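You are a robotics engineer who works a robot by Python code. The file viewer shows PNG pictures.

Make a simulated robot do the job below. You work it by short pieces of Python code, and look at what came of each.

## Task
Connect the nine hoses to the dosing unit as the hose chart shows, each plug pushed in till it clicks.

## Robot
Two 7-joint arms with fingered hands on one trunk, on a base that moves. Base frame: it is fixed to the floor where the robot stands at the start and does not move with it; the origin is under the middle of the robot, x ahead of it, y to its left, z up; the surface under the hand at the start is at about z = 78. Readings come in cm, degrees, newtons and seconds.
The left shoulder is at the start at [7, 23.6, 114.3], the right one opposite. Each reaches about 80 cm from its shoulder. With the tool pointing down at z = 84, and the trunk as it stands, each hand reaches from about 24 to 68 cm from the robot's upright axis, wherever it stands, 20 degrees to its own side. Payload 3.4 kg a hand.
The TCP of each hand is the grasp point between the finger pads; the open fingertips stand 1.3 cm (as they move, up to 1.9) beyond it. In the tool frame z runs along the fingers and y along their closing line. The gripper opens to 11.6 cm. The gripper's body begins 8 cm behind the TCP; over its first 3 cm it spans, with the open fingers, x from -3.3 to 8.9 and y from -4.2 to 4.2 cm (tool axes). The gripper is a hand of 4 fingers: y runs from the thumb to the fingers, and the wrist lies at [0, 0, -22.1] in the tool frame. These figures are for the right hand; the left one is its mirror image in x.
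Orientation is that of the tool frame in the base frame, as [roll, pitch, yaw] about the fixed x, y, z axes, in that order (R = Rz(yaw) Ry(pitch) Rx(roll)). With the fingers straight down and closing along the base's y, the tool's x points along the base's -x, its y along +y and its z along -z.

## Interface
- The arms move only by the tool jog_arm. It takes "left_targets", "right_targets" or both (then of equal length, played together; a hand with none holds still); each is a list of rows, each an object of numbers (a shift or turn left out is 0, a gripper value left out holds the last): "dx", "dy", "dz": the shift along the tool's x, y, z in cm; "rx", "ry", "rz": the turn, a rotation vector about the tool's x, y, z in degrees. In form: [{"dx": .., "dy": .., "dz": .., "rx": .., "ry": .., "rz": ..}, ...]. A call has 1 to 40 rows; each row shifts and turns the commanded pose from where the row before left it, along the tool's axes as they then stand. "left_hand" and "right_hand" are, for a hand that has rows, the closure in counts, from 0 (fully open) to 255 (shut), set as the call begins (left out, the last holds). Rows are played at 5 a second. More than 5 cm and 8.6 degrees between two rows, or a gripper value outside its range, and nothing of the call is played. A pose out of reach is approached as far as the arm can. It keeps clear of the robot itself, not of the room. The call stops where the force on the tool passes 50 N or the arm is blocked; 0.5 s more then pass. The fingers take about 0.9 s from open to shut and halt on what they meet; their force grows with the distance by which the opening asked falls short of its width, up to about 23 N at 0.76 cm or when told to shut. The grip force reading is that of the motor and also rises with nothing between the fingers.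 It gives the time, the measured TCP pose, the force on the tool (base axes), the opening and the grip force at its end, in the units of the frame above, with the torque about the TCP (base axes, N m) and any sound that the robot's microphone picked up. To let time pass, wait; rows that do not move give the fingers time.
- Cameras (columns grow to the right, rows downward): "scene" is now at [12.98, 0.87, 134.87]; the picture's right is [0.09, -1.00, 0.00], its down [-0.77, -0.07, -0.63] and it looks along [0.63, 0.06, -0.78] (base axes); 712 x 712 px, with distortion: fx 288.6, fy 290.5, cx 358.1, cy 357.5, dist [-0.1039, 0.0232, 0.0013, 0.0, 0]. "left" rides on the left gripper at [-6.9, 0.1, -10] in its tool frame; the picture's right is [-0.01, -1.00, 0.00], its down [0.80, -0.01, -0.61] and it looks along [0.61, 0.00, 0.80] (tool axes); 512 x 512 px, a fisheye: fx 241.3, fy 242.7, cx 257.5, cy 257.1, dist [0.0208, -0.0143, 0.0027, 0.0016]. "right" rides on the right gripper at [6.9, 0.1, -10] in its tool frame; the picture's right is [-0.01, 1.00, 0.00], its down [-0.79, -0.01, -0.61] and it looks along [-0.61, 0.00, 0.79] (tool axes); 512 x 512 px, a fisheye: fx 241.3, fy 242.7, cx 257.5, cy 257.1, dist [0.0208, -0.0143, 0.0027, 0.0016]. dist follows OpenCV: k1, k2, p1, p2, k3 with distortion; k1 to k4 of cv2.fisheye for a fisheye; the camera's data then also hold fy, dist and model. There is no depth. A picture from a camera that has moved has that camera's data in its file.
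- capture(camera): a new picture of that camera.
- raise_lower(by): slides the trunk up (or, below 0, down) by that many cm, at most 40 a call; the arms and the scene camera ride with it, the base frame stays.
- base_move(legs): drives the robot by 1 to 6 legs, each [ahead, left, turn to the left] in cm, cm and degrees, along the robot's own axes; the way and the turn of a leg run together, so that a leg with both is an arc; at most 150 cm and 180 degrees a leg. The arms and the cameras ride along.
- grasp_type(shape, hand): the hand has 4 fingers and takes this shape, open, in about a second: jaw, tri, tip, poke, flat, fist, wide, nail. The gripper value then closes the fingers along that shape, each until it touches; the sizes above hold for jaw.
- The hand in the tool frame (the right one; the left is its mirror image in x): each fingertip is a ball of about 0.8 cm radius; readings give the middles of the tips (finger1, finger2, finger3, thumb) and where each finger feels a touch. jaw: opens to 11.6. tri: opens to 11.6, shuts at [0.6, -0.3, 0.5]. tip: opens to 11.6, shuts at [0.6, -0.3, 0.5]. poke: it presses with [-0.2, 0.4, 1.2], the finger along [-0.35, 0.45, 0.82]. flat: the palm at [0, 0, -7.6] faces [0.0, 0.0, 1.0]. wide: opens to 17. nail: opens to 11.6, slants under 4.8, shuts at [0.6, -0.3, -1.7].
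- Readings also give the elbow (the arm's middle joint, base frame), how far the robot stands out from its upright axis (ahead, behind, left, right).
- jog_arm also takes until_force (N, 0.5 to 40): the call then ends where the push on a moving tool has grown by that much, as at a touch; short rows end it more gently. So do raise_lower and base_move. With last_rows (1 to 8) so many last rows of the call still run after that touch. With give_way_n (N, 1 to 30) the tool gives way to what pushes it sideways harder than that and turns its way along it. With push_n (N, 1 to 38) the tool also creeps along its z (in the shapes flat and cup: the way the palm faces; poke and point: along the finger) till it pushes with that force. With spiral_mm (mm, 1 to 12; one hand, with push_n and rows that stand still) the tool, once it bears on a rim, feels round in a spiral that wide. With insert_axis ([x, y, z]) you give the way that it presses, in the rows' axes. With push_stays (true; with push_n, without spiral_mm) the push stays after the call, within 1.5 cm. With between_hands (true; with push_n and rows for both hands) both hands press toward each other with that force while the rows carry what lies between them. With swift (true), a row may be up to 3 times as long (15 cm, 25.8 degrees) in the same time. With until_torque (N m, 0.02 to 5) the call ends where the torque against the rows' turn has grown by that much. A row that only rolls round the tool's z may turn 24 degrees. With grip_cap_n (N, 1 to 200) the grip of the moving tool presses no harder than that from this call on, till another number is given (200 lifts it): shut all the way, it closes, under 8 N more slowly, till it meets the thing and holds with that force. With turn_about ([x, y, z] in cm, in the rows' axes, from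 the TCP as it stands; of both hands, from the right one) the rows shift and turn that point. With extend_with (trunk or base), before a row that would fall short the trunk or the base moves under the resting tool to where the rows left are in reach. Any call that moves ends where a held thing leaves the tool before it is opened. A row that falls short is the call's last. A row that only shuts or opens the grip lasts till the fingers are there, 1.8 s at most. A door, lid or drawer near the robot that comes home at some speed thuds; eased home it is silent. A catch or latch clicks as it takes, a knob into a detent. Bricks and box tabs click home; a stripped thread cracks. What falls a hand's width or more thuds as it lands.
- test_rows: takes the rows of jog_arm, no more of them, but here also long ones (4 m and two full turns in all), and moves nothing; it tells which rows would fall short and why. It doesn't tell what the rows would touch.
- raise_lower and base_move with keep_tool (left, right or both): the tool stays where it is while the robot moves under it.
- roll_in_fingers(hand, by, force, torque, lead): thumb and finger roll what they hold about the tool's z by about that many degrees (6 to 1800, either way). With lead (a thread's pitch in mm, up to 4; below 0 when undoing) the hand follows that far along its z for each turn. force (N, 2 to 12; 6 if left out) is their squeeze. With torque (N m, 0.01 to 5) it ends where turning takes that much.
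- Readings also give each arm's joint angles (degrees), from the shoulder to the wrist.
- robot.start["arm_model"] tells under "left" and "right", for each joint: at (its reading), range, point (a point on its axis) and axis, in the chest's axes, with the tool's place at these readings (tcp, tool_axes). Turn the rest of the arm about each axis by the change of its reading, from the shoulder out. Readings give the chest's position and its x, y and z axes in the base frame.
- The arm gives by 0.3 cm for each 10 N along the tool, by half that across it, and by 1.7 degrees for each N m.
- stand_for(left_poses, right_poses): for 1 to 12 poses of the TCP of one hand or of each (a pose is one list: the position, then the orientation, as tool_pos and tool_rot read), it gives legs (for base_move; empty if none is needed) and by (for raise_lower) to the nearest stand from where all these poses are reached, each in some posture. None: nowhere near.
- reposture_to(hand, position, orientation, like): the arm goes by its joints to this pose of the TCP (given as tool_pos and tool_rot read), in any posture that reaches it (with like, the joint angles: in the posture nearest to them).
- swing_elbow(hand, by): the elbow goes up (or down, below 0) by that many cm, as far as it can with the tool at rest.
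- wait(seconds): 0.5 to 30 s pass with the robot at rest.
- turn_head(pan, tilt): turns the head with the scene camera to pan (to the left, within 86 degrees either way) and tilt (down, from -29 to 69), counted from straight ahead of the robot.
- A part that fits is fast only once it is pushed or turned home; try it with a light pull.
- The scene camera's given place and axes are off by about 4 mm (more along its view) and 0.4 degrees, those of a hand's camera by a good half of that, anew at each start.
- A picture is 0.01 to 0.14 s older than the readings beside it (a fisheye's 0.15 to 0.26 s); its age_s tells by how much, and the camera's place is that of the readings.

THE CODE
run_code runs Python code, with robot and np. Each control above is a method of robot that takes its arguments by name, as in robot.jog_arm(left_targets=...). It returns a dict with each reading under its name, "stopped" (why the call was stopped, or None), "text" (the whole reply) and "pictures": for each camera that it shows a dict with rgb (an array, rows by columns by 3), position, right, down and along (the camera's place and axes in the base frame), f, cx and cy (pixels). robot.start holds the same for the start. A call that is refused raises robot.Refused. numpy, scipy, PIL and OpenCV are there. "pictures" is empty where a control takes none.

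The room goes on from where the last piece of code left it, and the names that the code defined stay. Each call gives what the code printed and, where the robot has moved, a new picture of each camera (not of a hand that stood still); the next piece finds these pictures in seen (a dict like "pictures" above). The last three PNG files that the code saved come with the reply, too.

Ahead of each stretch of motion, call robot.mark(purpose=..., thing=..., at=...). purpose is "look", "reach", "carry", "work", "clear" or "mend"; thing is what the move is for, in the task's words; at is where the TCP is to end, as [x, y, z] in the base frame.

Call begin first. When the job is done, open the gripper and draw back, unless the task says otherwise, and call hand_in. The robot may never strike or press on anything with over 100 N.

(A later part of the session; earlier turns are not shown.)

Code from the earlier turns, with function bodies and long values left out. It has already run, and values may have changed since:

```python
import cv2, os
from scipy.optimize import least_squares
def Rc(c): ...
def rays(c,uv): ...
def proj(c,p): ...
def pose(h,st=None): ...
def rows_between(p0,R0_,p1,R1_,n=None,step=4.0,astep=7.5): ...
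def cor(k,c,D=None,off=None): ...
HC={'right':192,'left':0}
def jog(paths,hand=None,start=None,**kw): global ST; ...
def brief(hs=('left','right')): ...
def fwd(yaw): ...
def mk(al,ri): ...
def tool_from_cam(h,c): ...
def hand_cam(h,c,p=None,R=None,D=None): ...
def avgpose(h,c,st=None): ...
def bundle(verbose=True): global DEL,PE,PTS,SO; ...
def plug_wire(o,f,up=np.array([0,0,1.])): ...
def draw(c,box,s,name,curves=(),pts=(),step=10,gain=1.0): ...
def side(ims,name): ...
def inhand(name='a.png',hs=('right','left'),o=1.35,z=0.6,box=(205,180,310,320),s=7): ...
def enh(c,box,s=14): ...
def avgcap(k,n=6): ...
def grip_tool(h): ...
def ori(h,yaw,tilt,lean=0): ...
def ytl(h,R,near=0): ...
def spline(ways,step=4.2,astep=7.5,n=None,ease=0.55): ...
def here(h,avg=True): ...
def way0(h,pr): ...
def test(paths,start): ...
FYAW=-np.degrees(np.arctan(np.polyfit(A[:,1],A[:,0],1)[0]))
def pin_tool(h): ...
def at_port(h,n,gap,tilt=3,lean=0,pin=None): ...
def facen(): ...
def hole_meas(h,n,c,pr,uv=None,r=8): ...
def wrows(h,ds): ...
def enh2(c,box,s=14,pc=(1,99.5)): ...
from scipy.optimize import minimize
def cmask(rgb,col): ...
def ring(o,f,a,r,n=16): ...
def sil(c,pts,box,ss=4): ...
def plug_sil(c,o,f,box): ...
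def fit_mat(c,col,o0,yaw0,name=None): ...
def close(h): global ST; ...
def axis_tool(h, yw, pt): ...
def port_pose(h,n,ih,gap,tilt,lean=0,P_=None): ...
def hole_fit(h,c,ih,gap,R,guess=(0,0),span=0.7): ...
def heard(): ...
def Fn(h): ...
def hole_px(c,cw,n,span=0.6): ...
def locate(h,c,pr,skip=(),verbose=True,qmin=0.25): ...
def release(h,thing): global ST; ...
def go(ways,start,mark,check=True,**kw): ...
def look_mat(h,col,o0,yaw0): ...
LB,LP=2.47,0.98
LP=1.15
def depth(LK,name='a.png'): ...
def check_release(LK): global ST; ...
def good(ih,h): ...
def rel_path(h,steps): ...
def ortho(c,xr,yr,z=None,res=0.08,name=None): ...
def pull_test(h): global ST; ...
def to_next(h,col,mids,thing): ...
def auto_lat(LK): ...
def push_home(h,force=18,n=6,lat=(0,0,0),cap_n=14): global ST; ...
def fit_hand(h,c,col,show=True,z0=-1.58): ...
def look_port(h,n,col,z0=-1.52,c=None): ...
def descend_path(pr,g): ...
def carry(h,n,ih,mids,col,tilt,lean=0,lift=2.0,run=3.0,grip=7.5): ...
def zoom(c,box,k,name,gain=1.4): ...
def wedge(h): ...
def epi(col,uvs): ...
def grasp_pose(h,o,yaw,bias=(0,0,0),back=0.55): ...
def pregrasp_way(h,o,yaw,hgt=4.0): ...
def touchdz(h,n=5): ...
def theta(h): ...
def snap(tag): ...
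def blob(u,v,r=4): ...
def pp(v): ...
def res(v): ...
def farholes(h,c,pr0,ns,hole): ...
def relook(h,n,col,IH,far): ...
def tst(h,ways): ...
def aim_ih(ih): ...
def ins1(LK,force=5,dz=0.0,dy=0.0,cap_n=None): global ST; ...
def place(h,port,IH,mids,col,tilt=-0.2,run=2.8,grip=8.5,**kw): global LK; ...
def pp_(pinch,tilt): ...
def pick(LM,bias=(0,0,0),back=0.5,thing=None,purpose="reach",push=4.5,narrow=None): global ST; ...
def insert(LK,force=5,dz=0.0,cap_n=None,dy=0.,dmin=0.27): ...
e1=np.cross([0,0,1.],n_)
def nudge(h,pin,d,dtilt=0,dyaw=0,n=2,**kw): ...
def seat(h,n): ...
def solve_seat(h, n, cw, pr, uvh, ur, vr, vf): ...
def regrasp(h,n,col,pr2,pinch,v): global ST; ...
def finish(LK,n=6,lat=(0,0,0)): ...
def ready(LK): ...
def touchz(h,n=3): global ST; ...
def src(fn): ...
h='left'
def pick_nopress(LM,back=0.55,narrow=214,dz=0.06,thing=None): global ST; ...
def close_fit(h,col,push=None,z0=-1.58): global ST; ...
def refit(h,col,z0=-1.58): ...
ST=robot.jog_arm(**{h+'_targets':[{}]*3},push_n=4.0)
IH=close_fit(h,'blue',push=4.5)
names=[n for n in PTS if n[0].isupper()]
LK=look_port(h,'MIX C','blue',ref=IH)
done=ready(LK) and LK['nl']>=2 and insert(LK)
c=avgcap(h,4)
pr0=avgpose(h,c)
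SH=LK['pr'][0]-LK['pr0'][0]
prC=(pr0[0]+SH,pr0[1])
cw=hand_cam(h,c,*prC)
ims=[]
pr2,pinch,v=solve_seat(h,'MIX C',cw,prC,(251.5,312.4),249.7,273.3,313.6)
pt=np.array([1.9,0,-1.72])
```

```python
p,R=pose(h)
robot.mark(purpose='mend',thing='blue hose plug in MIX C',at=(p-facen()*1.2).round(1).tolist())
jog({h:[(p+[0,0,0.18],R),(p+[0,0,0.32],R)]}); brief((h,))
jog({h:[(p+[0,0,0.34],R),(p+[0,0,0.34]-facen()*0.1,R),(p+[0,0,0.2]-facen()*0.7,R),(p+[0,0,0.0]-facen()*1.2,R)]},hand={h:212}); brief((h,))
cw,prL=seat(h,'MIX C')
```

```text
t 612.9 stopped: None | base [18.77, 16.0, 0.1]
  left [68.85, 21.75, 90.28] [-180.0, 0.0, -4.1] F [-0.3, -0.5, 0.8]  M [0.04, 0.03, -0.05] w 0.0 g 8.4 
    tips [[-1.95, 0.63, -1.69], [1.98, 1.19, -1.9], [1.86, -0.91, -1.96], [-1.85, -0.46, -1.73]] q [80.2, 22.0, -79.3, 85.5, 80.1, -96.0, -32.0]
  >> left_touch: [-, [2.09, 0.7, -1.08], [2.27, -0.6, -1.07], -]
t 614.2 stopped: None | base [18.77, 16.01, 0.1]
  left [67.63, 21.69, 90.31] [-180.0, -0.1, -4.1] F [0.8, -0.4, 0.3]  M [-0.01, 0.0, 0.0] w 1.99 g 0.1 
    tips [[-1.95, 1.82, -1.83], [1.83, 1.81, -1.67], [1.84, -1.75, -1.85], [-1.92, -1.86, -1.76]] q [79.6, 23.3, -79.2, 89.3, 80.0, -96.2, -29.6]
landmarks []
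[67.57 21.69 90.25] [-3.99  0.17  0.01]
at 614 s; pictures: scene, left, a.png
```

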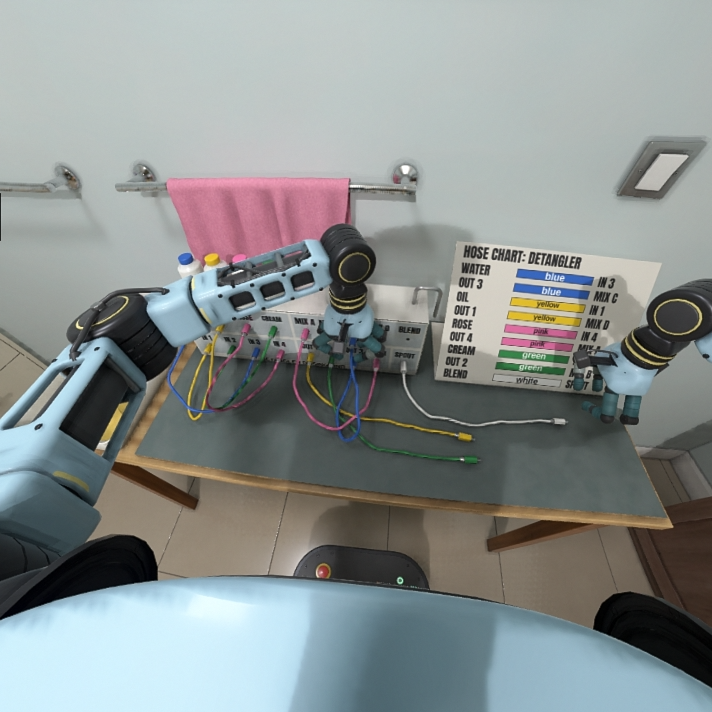

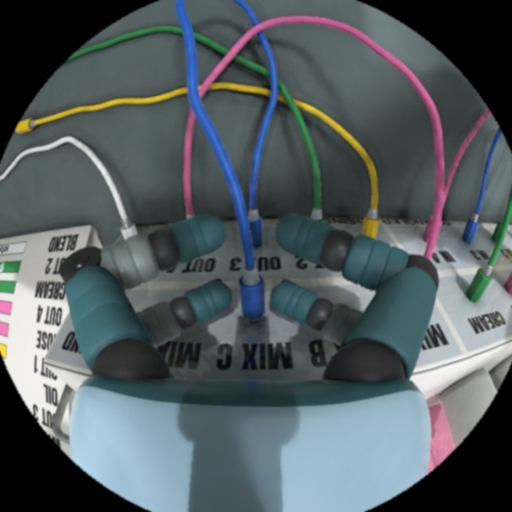

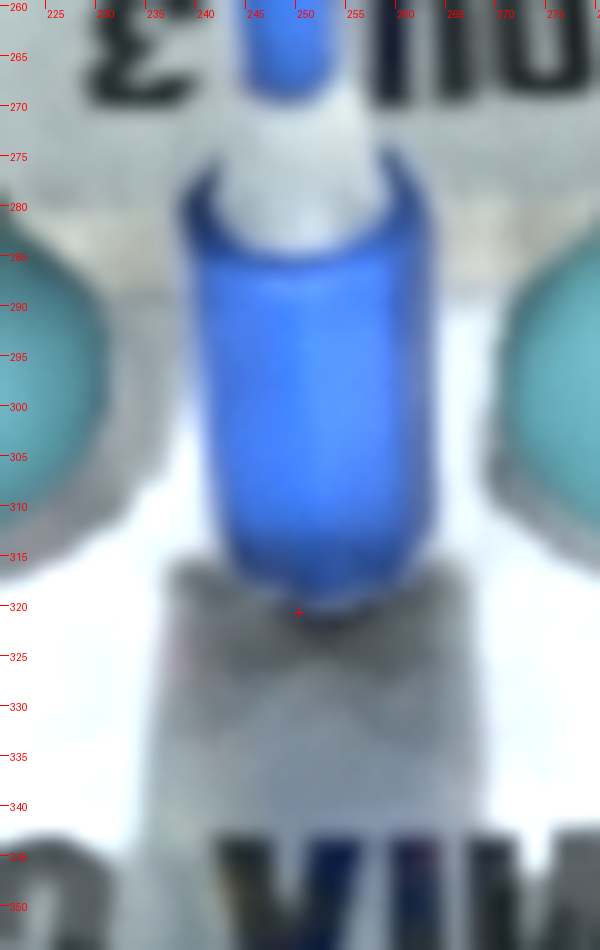

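```python
c=avgcap(h,4); pr0=avgpose(h,c); prC=(pr0[0]+SH,pr0[1]); cw=hand_cam(h,c,*prC); print(proj(cw,PTS['MIX C']))
def solve_seat2(h,n,cw,pr,uvh,ur,vr,vf,L=2.3):
    d=rays(cw,uvh)[0]; w=PTS[n]-cw['position']; sh=w-(w@d)*d; pr2=(pr[0]+sh,pr[1]); c2=dict(cw,position=cw['position']+sh)
    def geo(v):
        f=np.cos(np.radians(v[1]))*fwd(FYAW+v[2])+[0,0,np.sin(np.radians(v[1]))]; up=np.cross(f,e1); up/=np.linalg.norm(up); m=PTS[n]+[0,0,-0.06]
        return m-f*v[0],m-f*(v[0]+L),f,up
    def res(v):
        a,b,f,up=geo(v); return [proj(c2,a+up*.68)[0][1]-vf,proj(c2,b+up*.68)[0][1]-vr,proj(c2,b)[0][0]-ur]
    v=least_squares(res,[.5,8,0]).x; a,b,f,up=geo(v); print('L',L,'shift',sh,'out %.2f droop %.1f yaw %.1f'%tuple(v),'pinch',b+f*0.4); return pr2,b+f*0.4,v
for L in (2.3,2.43): pr2,pinch,v=solve_seat2(h,'MIX C',cw,prC,(252.6,319.9),250.5,286.3,320.0,L)
print('pinch now',pr2[0]+pr2[1]@pt)
# scene camera cross-check
cs=cor('scene',avgcap('scene',5)); draw(cs,(325,320,385,380),12,'a.png',[],[PTS['MIX C'],pinch],gain=1.5)
```

```text
[[252.51 323.38]]
L 2.3 shift [ 0.13 -0.01  0.17] out 0.53 droop 11.1 yaw -0.5 pinch [69.71 21.42 90.87]
L 2.43 shift [ 0.13 -0.01  0.17] out 0.63 droop 6.4 yaw -0.9 pinch [69.45 21.44 91.04]
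pinch now [69.42 21.43 92.06]
at 614 s; pictures: a.png
```

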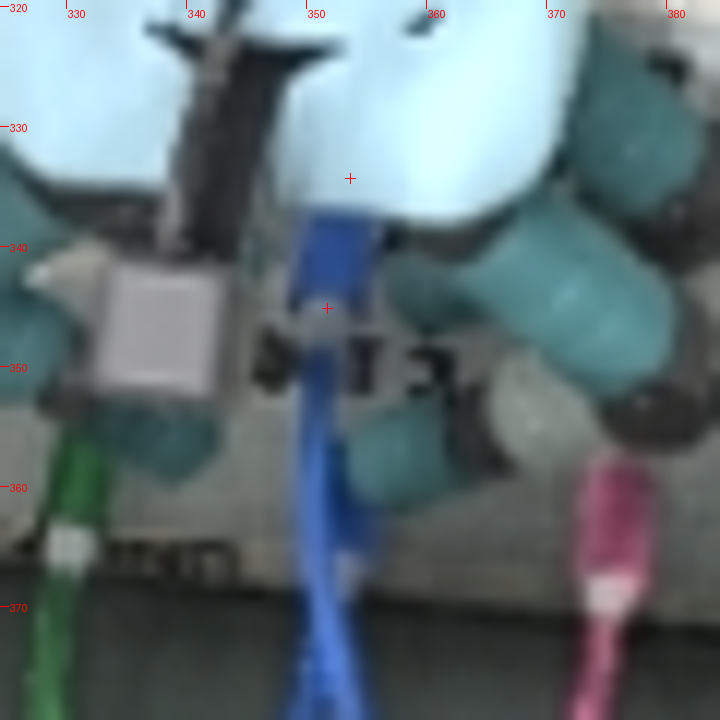

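```python
pr2,pinch,v=solve_seat2(h,'MIX C',cw,prC,(252.6,319.7),250.5,286.3,320.0,2.35)
ih=regrasp(h,'MIX C','blue',pr2,pinch,v)
print(np.array(ST[h+'_fingertips'])[1:3])
```

```text
L 2.35 shift [ 0.13 -0.01  0.18] out 0.55 droop 9.2 yaw -0.7 pinch [69.63 21.43 90.93]
t 616.4 stopped: None | base [18.77, 16.0, 0.1]
  left [68.1, 21.59, 88.71] [180.0, -7.8, -1.5] F [-0.5, 0.3, 0.4] [0.11, -0.26, 0.12] M [0.02, 0.0, -0.01] w 0.25 g 7.3 
    tips [[-1.99, 1.03, -1.64], [1.96, 1.21, -1.72], [1.9, -1.26, -1.76], [-1.85, -0.83, -1.67]] q [78.0, 26.0, -81.0, 96.2, 72.4, -91.4, -23.0]
  >> left_touch: [-, [1.91, 0.78, -1.89], [1.95, -0.72, -1.91], -]
[-22. -16.]
t 617.3 stopped: None | base [18.77, 16.01, 0.1]
  left [67.73, 21.51, 89.38] [179.8, -2.1, -1.5] F [-0.3, 0.1, -1.5]  M [-0.01, 0.0, -0.05] w 0.25 g 7.4 
    tips [[-1.99, 1.03, -1.64], [1.96, 1.21, -1.72], [1.92, -1.12, -1.69], [-1.85, -0.83, -1.67]] q [78.5, 23.9, -79.6, 90.8, 77.6, -94.6, -26.2]
  >> left_touch: [-, [1.97, 0.7, -1.69], [1.91, -0.63, -1.93], -]
[  3. -26.]
in hand: back 0.01 y -0.14 z -1.67 yaw 3.3 pitch -0.1 pin [ 5.5   0.06 -1.66]
[[ 1.96  1.21 -1.72]
 [ 1.92 -1.12 -1.69]]
at 617 s; pictures: scene, left, b.png
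```

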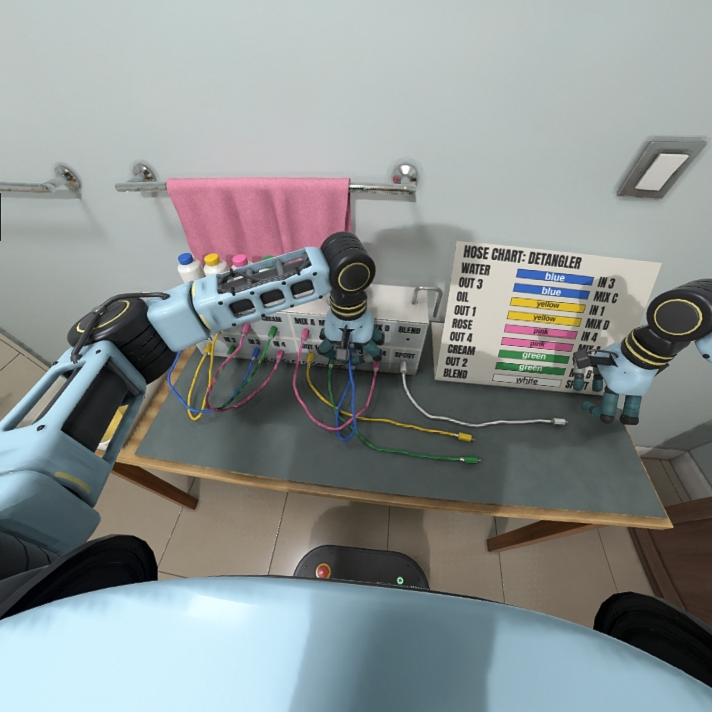

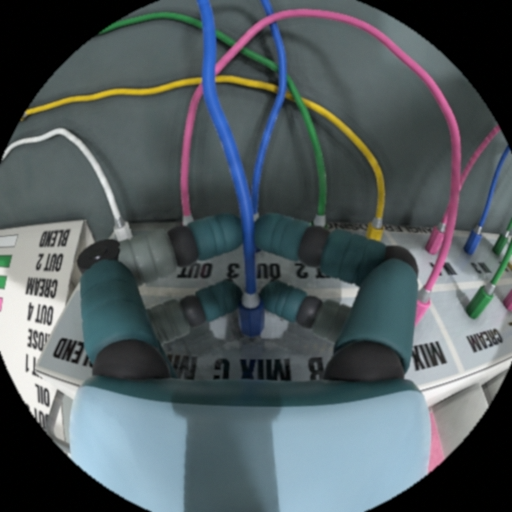

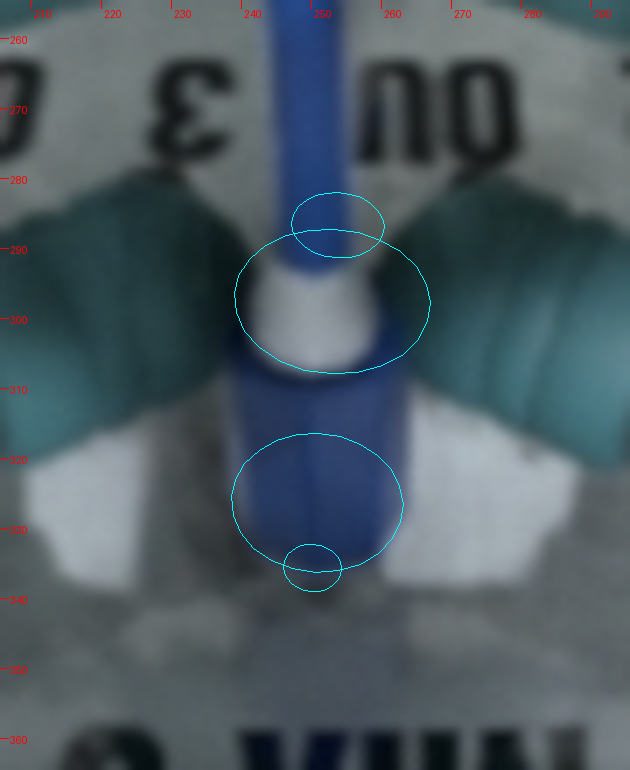

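```python
robot.mark(purpose='work',thing='blue hose plug into MIX C',at=(np.array(ST[h+'_tool_pos'])+facen()*0.6).round(1).tolist())
ok=push_home(h,n=7,lat=(0,0,-0.08),cap_n=17); print(ok,theta(h))
c=avgcap(h,2); zoom(c,(206,255,296,365),7,'a.png')
if ok: print(check_release(LK))
```

```text
t 619.5 stopped: None | base [18.76, 16.0, 0.1]
  left [68.63, 21.59, 88.73] [-180.0, -1.9, -1.7] F [-13.8, -0.5, -11.2]  M [-0.01, -0.1, 0.0] w 0.05 g 17.0 
    tips [[-1.99, 1.03, -1.64], [1.94, 0.84, -1.97], [1.93, -0.8, -1.85], [-1.85, -0.83, -1.67]] q [78.3, 22.4, -79.9, 87.1, 77.1, -93.9, -28.5]
  >> left_touch: [-, [1.85, 0.5, -2.3], [1.85, -0.43, -2.28], -]
False [-44. -49.]
at 620 s; pictures: scene, left, a.png
```

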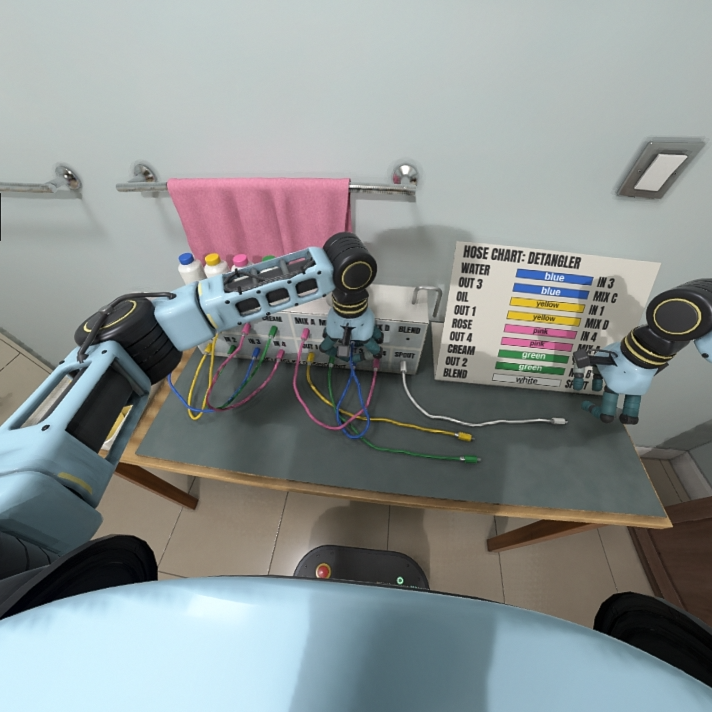

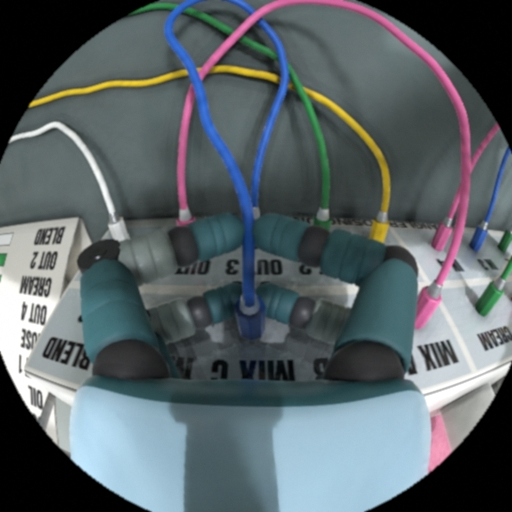

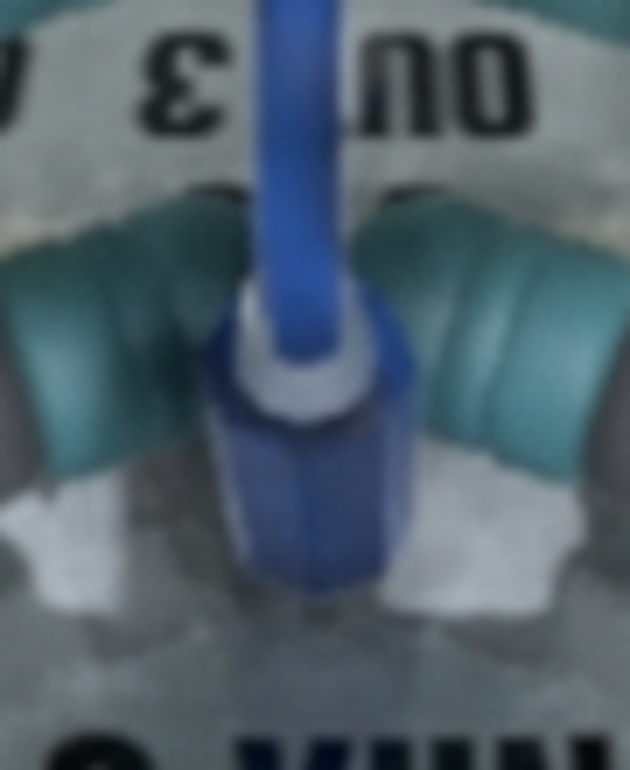

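```python
robot.mark(purpose='mend',thing='blue hose plug in MIX C',at=[67.8,21.6,89.4])
ST=robot.jog_arm(**{h+'_targets':wrows(h,[-facen()*0.3,-facen()*0.2,-facen()*0.4,-facen()*0.35+[0,0,0.1]]),h+'_hand':212},grip_cap_n=8); HC[h]=212; brief((h,))
c=avgcap(h,6); pr0=avgpose(h,c); print(pr0[0],ytl(h,pr0[1])); cw=hand_cam(h,c,*pr0); print(proj(cw,PTS['MIX C']))
draw(cw,(221,270,281,365),10,'a.png',[],[PTS['MIX C']],step=5,gain=2.0)
zoom(c,(0,150,512,450),3,'b.png',gain=1.4)
```

```text
t 620.7 stopped: None | base [18.78, 16.01, 0.1]
  left [67.93, 21.51, 89.14] [179.9, -2.3, -1.4] F [-0.1, -0.3, 0.8]  M [-0.01, 0.0, -0.01] w 2.0 g 0.0 
    tips [[-1.92, 1.8, -1.79], [1.89, 1.75, -1.7], [1.88, -1.75, -1.6], [-1.94, -1.77, -1.74]] q [78.2, 23.6, -79.4, 90.2, 77.2, -94.6, -26.5]
[67.97 21.49 89.18] [-1.39  2.25  0.1 ]
[[249.54 330.18]]
at 621 s; pictures: scene, left, a.png, b.png
```

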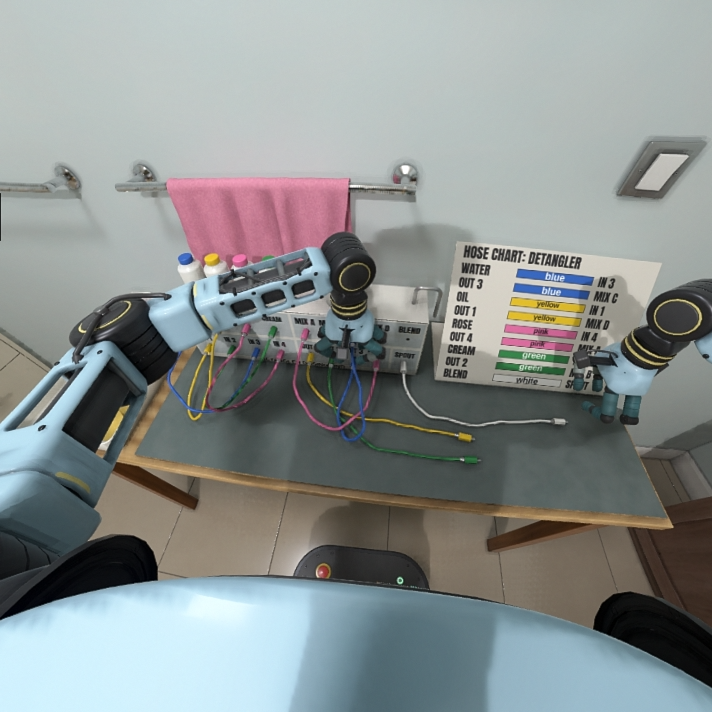

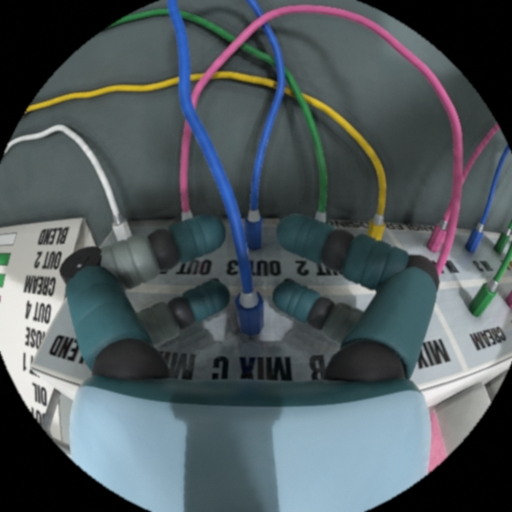

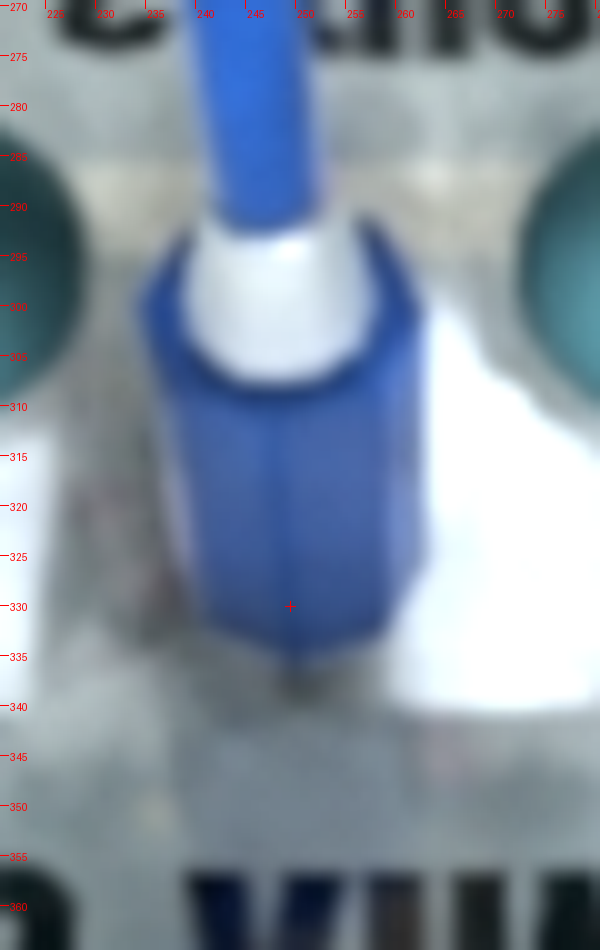

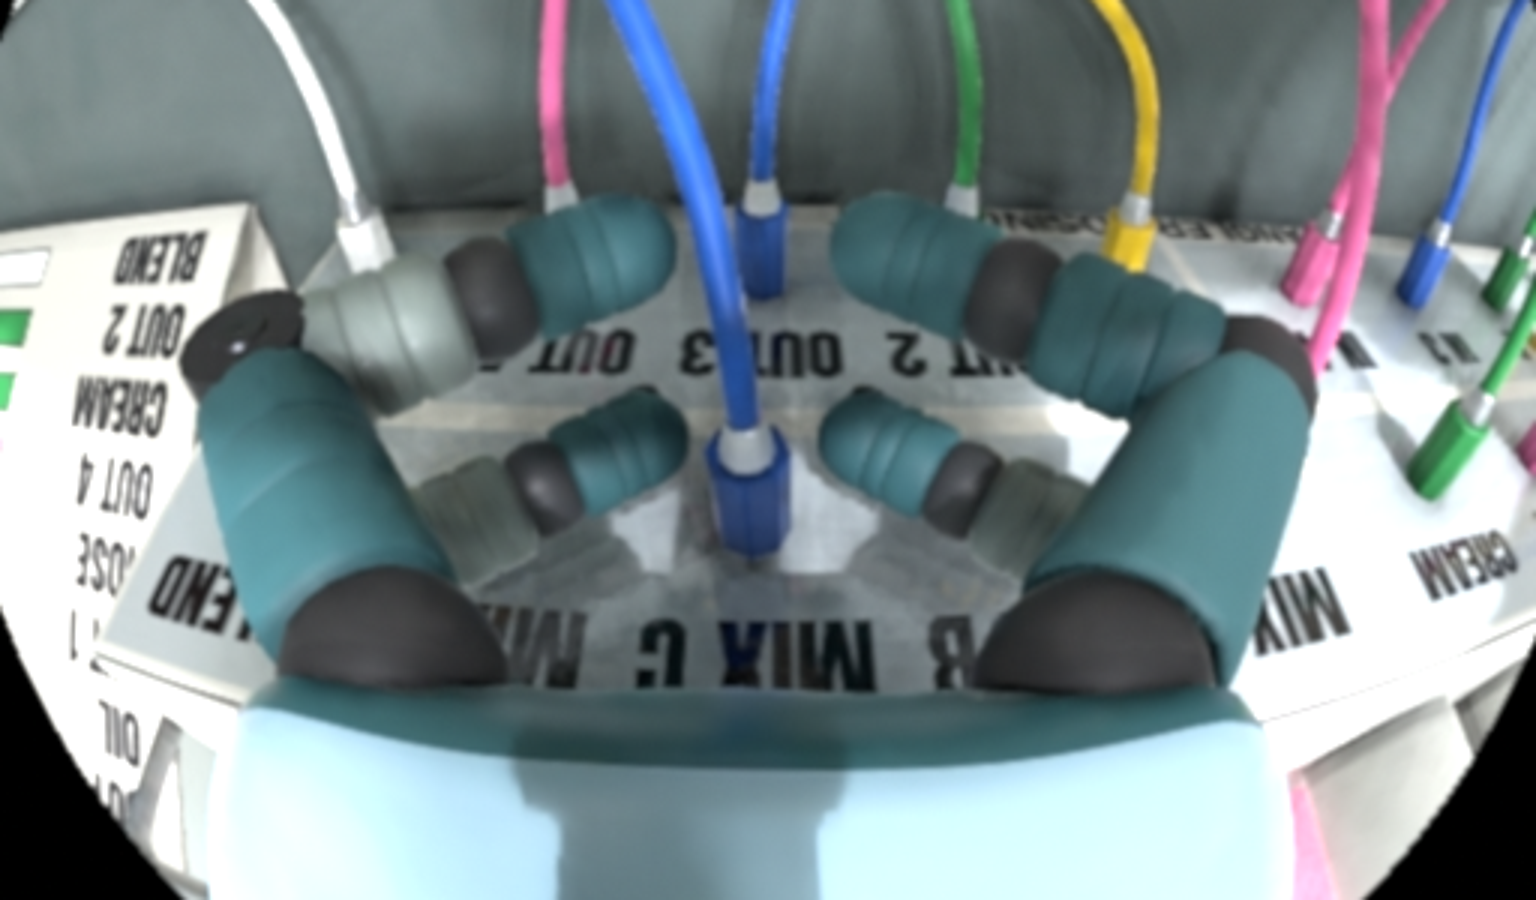

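```python
COL={'WATER':'blue','IN 3':'blue','OUT 3':'blue','MIX C':'blue','OIL':'yellow','IN 1':'yellow','OUT 1':'yellow','MIX D':'yellow','ROSE':'pink','IN 4':'pink','OUT 4':'pink','MIX A':'pink','CREAM':'green','IN 2':'green','OUT 2':'green','MIX B':'green','BLEND':'white','SPOUT':'white'}
def seated_wires(ns):
    out=[]
    for n in ns: out+=plug_wire(PTS[n]-facen()*LB,facen())[1:3]
    return out
def plug_px(c,cw,n,show=None):
    """2D shift of a seated plug's silhouette; returns uv of its middle and a score"""
    f=facen(); mid=PTS[n]-f*LB/2; uv=proj(cw,mid)[0]; w=24
    x0,y0=int(uv[0])-w,int(uv[1])-w; box=(max(0,x0),max(0,y0),min(512,x0+2*w),min(512,y0+2*w))
    M=cmask(c['rgb'],COL[n])[box[1]:box[3],box[0]:box[2]]
    o=PTS[n]-f*LB
    body=sil(cw,np.vstack([ring(o,f,0,.66),ring(o,f,LB-.05,.66)]),box); rear=np.maximum(sil(cw,ring(o,f,0,.7),box),sil(cw,np.vstack([ring(o,f,0,.5),ring(o,f,-1.2,.4)]),box))
    core=M[(body*(1-rear))>0.9]
    if len(core)<20: return None
    M=np.clip(M/max(0.25,np.percentile(core,70)),0,1)
    pred=(body*(1-rear)).astype(np.float32)
    def cost(v):
        P=cv2.warpAffine(pred,np.float32([[1,0,v[0]],[0,1,v[1]]]),pred.shape[::-1]); Rr=cv2.warpAffine(rear.astype(np.float32),np.float32([[1,0,v[0]],[0,1,v[1]]]),pred.shape[::-1])
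        return (((P-M)**2)*(1-0.7*Rr)).sum()
    v0=np.array(min([(a,b) for a in range(-5,6) for b in range(-5,6)],key=cost),float)
    s=minimize(cost,v0,method='Nelder-Mead',options=dict(initial_simplex=np.vstack([v0,v0+.6*np.eye(2)]),xatol=.04,fatol=.01))
    P=cv2.warpAffine(pred,np.float32([[1,0,s.x[0]],[0,1,s.x[1]]]),pred.shape[::-1])
    return uv+s.x,float((P*M).sum()/P.sum()),s.x
for n in ('OUT 3','OUT 1','IN 4','IN 3','IN 2','CREAM','OUT 2','OUT 4','MIX A'):
    r=plug_px(c,cw,n); print(n,r)
draw(cw,(90,190,512,400),3,'a.png',seated_wires(('OUT 3','OUT 1','IN 4','IN 3','IN 2','CREAM','OUT 2','OUT 4','SPOUT','MIX A')),[PTS['MIX C']],step=20,gain=1.3)
```

```text
OUT 3 (array([247.26, 233.78]), 0.9388550519943237, array([-4.61,  0.39]))
OUT 1 (array([375.23, 231.29]), 0.5074611902236938, array([ 1.47, -4.59]))
IN 4 (array([441.18, 238.29]), 0.9400549530982971, array([ 5.56, -0.44]))
IN 3 (array([474.52, 239.4 ]), 0.8675661087036133, array([ 1.36, -1.66]))
IN 2 (array([502.21, 241.7 ]), 0.6238088011741638, array([ 1.41, -1.41]))
CREAM (array([483.39, 298.53]), 0.80612713098526, array([ 2.31, -2.57]))
OUT 2 (array([317.9 , 229.69]), 0.0007195621146820486, array([ 1.51, -4.54]))
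OUT 4 (array([189.49, 231.1 ]), 0.0, array([ 1.5 , -2.52]))
code195:24: RuntimeWarning: invalid value encountered in scalar divide
  return uv+s.x,float((P*M).sum()/P.sum()),s.x
MIX A (array([440.19, 354.34]), nan, array([25.67, 44.4 ]))
at 621 s; pictures: a.png
```

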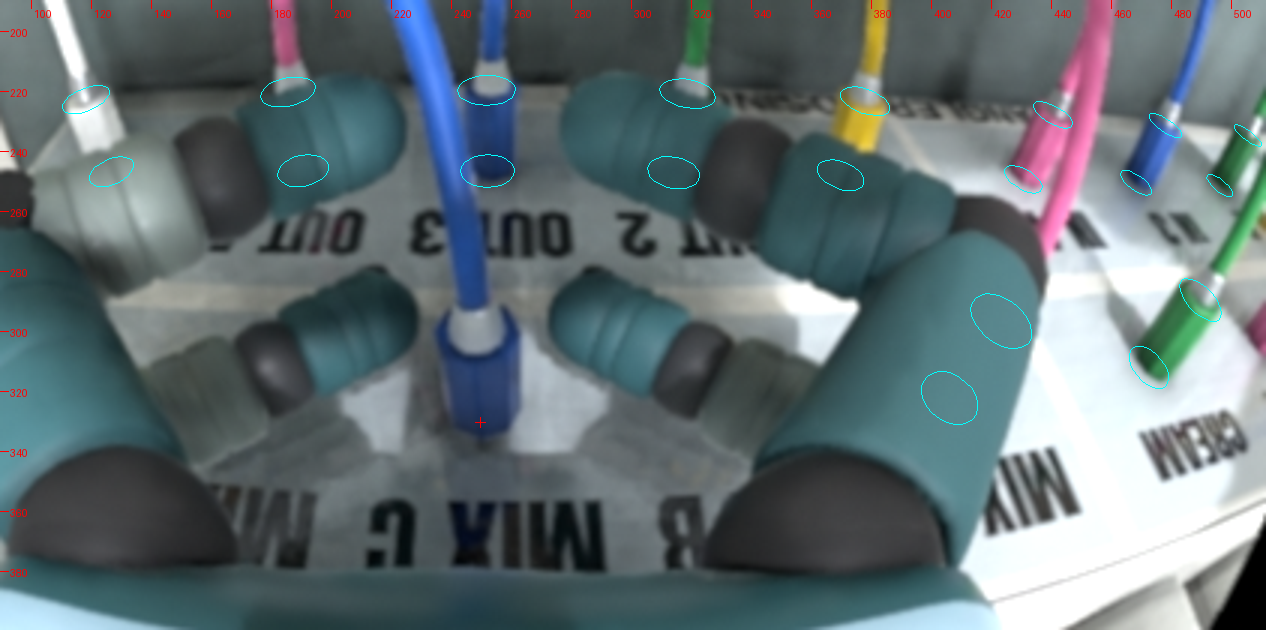

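```python
cL=hand_cam(h,c,*LK['pr'])
def onface(cw,uv):
    d=rays(cw,uv)[0]; t=((PTS['MIX C']-cw['position'])@facen())/(d@facen()); return cw['position']+t*d
print('hole then',proj(cL,PTS['MIX C']))
for vv in (368,369,370): print(vv,onface(cL,(254,vv))-PTS['MIX C'])
print('label now',onface(cw,(250,356.7))-PTS['MIX C'])
# calibrate the ridge length from the standard pinch on the mat: rear top 300, front top 333, pitch +2.3, centre z about -1.6
ct=hand_cam(h,c)
def ridge(x0,z0,pitch,L,r=0.71):
    f=axis_tool(h,0,pitch); up=np.array([-np.sin(np.radians(pitch)),0,-np.cos(np.radians(pitch))]); o=np.array([x0,0,z0])
    return proj(ct,[o+up*r,o+f*L+up*r])[:,1]
s=least_squares(lambda v:ridge(v[0],-1.65,2.3,v[1])-[300,333],[1.4,2.5]); print('mat pinch: rear x, L',s.x); Lr=s.x[1]
for zc in (-1.9,-2.05,-2.2,-2.35):
    s=least_squares(lambda v:ridge(v[0],zc,v[1],Lr)-[309.7,335.3],[1.4,0]); o=pr0[0]+pr0[1]@np.array([s.x[0],0,zc])
    print(zc,'rear x tool, pitch',s.x,'rear world',o,'out',(PTS['MIX C']-o)@facen()-Lr,'rear width px',241.3*1.42/np.linalg.norm(np.array([s.x[0],0,zc])-ct['position']))
```

```text
hole then [[254.86 345.49]]
368 [-0.   -0.04  1.61]
369 [-0.   -0.04  1.68]
370 [-0.   -0.04  1.74]
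label now [0.   0.06 1.67]
mat pinch: rear x, L [1.36 2.56]
-1.9 rear x tool, pitch [ 1.67 -5.86] rear world [69.57 21.46 91.14] out -0.032071425408968235 rear width px 28.728295372269134
-2.05 rear x tool, pitch [ 1.49 -6.48] rear world [69.38 21.46 91.28] out 0.1591371638782495 rear width px 29.312991321569513
-2.2 rear x tool, pitch [ 1.3  -7.09] rear world [69.18 21.47 91.43] out 0.3501998458238793 rear width px 29.921634616532852
-2.35 rear x tool, pitch [ 1.12 -7.7 ] rear world [68.99 21.47 91.57] out 0.5411191553397696 rear width px 30.555728664723663
at 621 s; pictures: none, as the robot has not moved
```

```python
tgt=pr0[0]+pr0[1]@np.array([1.7,0,-2.2])+[0,-0.05,0]
R1=ori(h,FYAW,0); G=(tgt-R1@np.array([1.9,0,-1.58]),R1); print(G[0],tgt)
robot.mark(purpose='mend',thing='blue hose plug in MIX C',at=G[0].round(1).tolist())
jog({h:rows_between(*pr0,*G,n=2)},start={h:pr0})
ST=robot.jog_arm(**{h+'_targets':[{},{}],h+'_hand':255},grip_cap_n=8); HC[h]=255; brief((h,)); print(theta(h))
c=avgcap(h,3); ih=fit_hand(h,c,'blue',z0=-1.58); ih['im'].save('b.png'); pr0=avgpose(h,c); print(pr0[0],ytl(h,pr0[1]))
```

```text
[67.68 21.46 89.86] [69.58 21.41 91.44]
t 623.2 stopped: None | base [18.77, 16.01, 0.1]
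  left [67.6, 21.35, 89.99] [-179.7, 0.2, -1.5] F [-0.5, -0.3, -1.2] [0.0, -0.28, 0.06] M [-0.03, 0.0, 0.02] w 0.0 g 7.5 
    tips [[-1.96, 0.68, -1.57], [1.92, 1.18, -1.82], [1.84, -1.34, -1.81], [-1.9, -0.37, -1.59]] q [78.9, 22.4, -78.8, 88.3, 79.3, -96.6, -27.1]
  >> left_touch: [-, [1.86, 0.65, -1.78], [1.91, -0.67, -1.68], -]
[ 4. 11.]
in hand: back 0.61 y -0.12 z -1.57 yaw -2.2 pitch 0.8 pin [ 4.9  -0.23 -1.61]
[67.66 21.34 89.89] [-1.45 -0.14 -0.27]
at 623 s; pictures: scene, left, b.png
```

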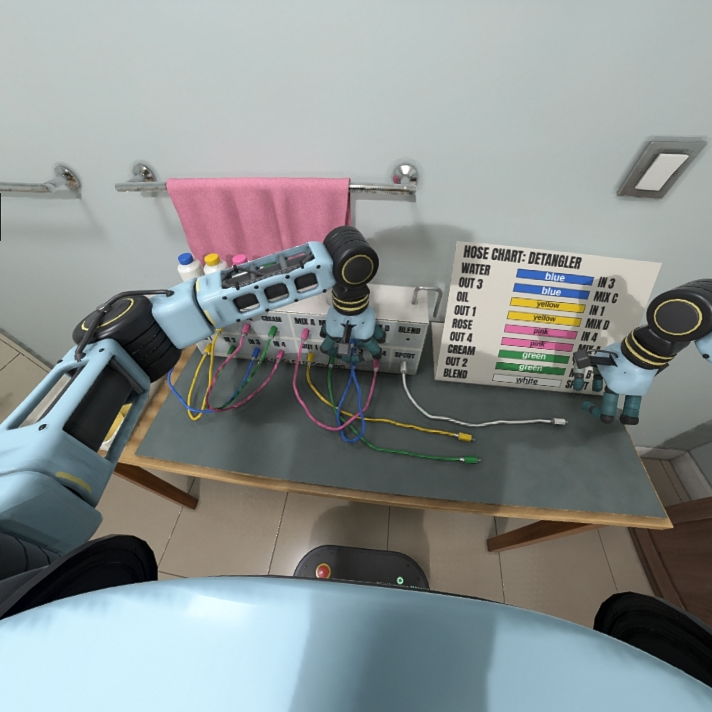

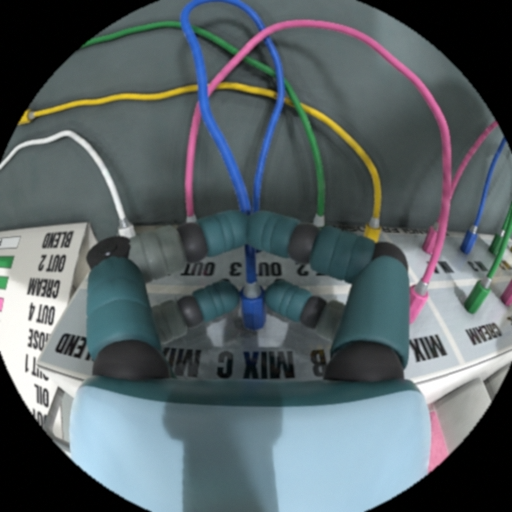

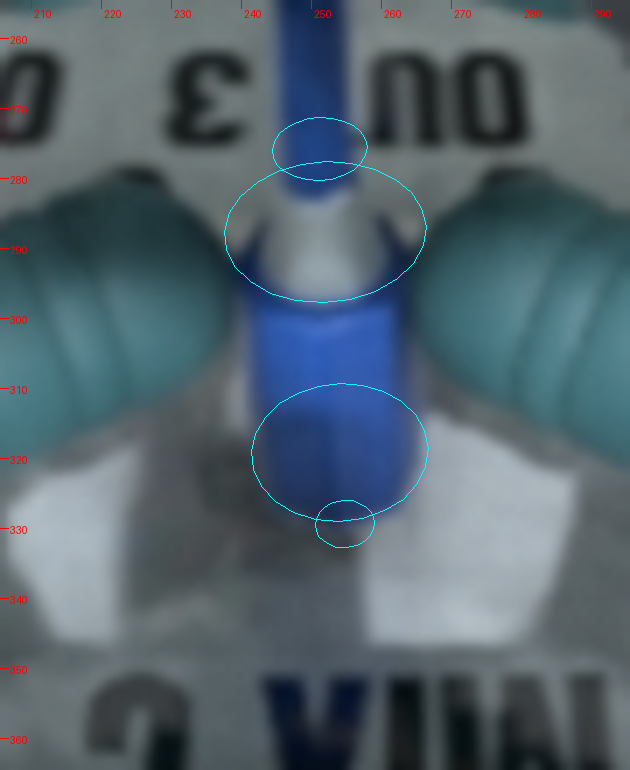

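```python
robot.mark(purpose='work',thing='blue hose plug into MIX C',at=(np.array(ST[h+'_tool_pos'])+facen()*0.6).round(1).tolist())
ok=push_home(h,n=6,lat=(0,0.1,-0.08),cap_n=17); print(ok,theta(h))
c=avgcap(h,2); zoom(c,(206,255,296,365),7,'a.png')
if ok: print(check_release(LK))
```

```text
t 625.0 stopped: None | base [18.75, 16.01, 0.1]
  left [68.27, 21.49, 89.9] [-179.7, -0.1, -1.8] F [-14.9, 0.5, -0.7]  M [0.0, -0.22, 0.03] w 0.0 g 16.8 
    tips [[-1.88, 0.68, -1.63], [1.9, 1.12, -1.88], [1.88, -1.25, -1.84], [-1.81, -0.47, -1.6]] q [79.0, 21.7, -78.8, 85.9, 79.0, -96.4, -29.1]
  >> left_touch: [-, [1.86, 0.5, -1.75], [1.95, -0.71, -1.66], -]
  >> heard: snap
True [12. 18.]
pull 0.99 force 3.7 [] [68.12, 21.62, 89.78] [3.65, -1.09, 1.14]
True
at 627 s; pictures: scene, left, a.png
```

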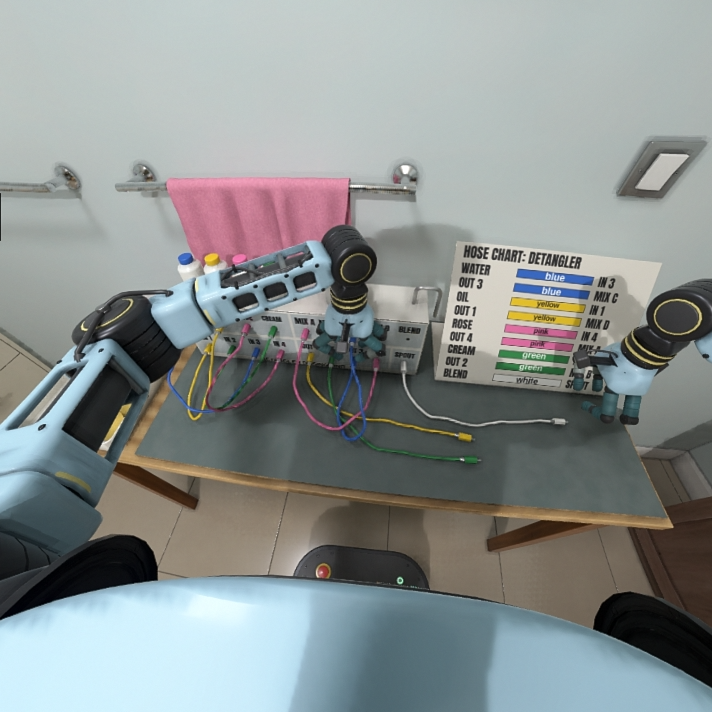

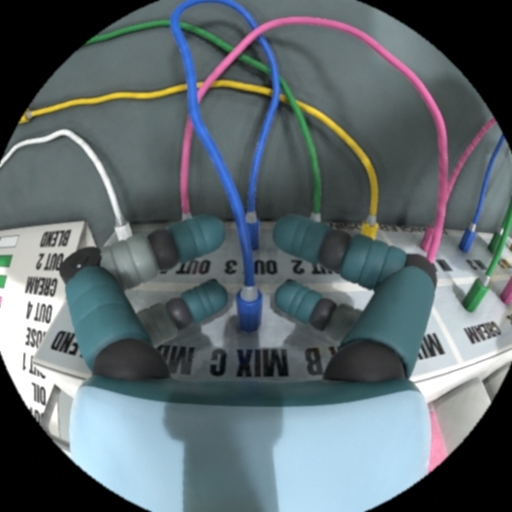

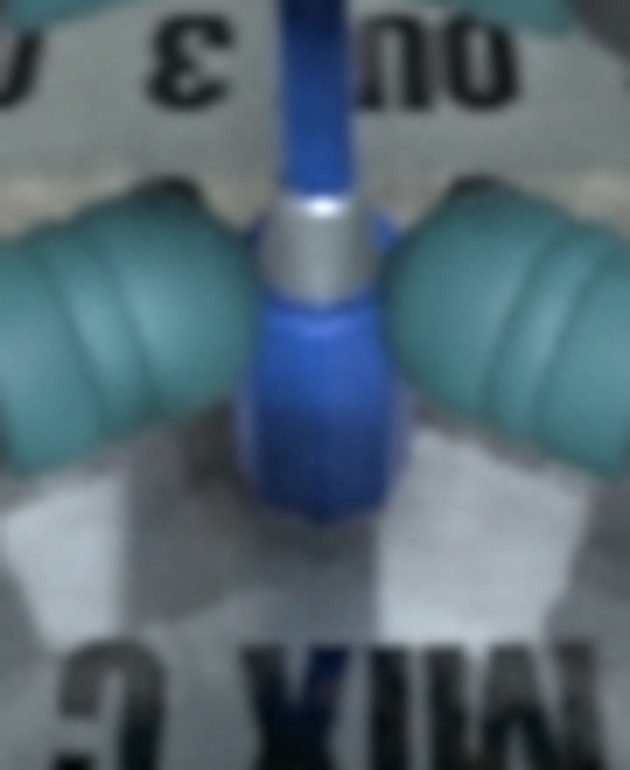

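```python
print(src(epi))
cs=cor('scene',avgcap('scene',6)); c=avgcap(h,3); pr0=avgpose(h,c); cw=hand_cam(h,c,*pr0); print(pr0[0],ytl(h,pr0[1]))
draw(cs,(280,340,420,480),7,'a.png',gain=1.4)
draw(cw,(60,0,480,260),3,'b.png',step=20,gain=1.3)
```

```text
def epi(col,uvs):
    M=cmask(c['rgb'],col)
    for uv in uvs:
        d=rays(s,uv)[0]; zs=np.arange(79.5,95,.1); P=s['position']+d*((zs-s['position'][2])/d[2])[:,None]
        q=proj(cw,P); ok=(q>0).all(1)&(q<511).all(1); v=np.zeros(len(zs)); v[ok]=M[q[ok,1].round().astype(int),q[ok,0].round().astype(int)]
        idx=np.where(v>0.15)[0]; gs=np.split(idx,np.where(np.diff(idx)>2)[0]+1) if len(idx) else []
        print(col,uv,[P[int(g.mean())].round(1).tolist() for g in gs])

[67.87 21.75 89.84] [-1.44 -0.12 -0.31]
at 627 s; pictures: a.png, b.png
```

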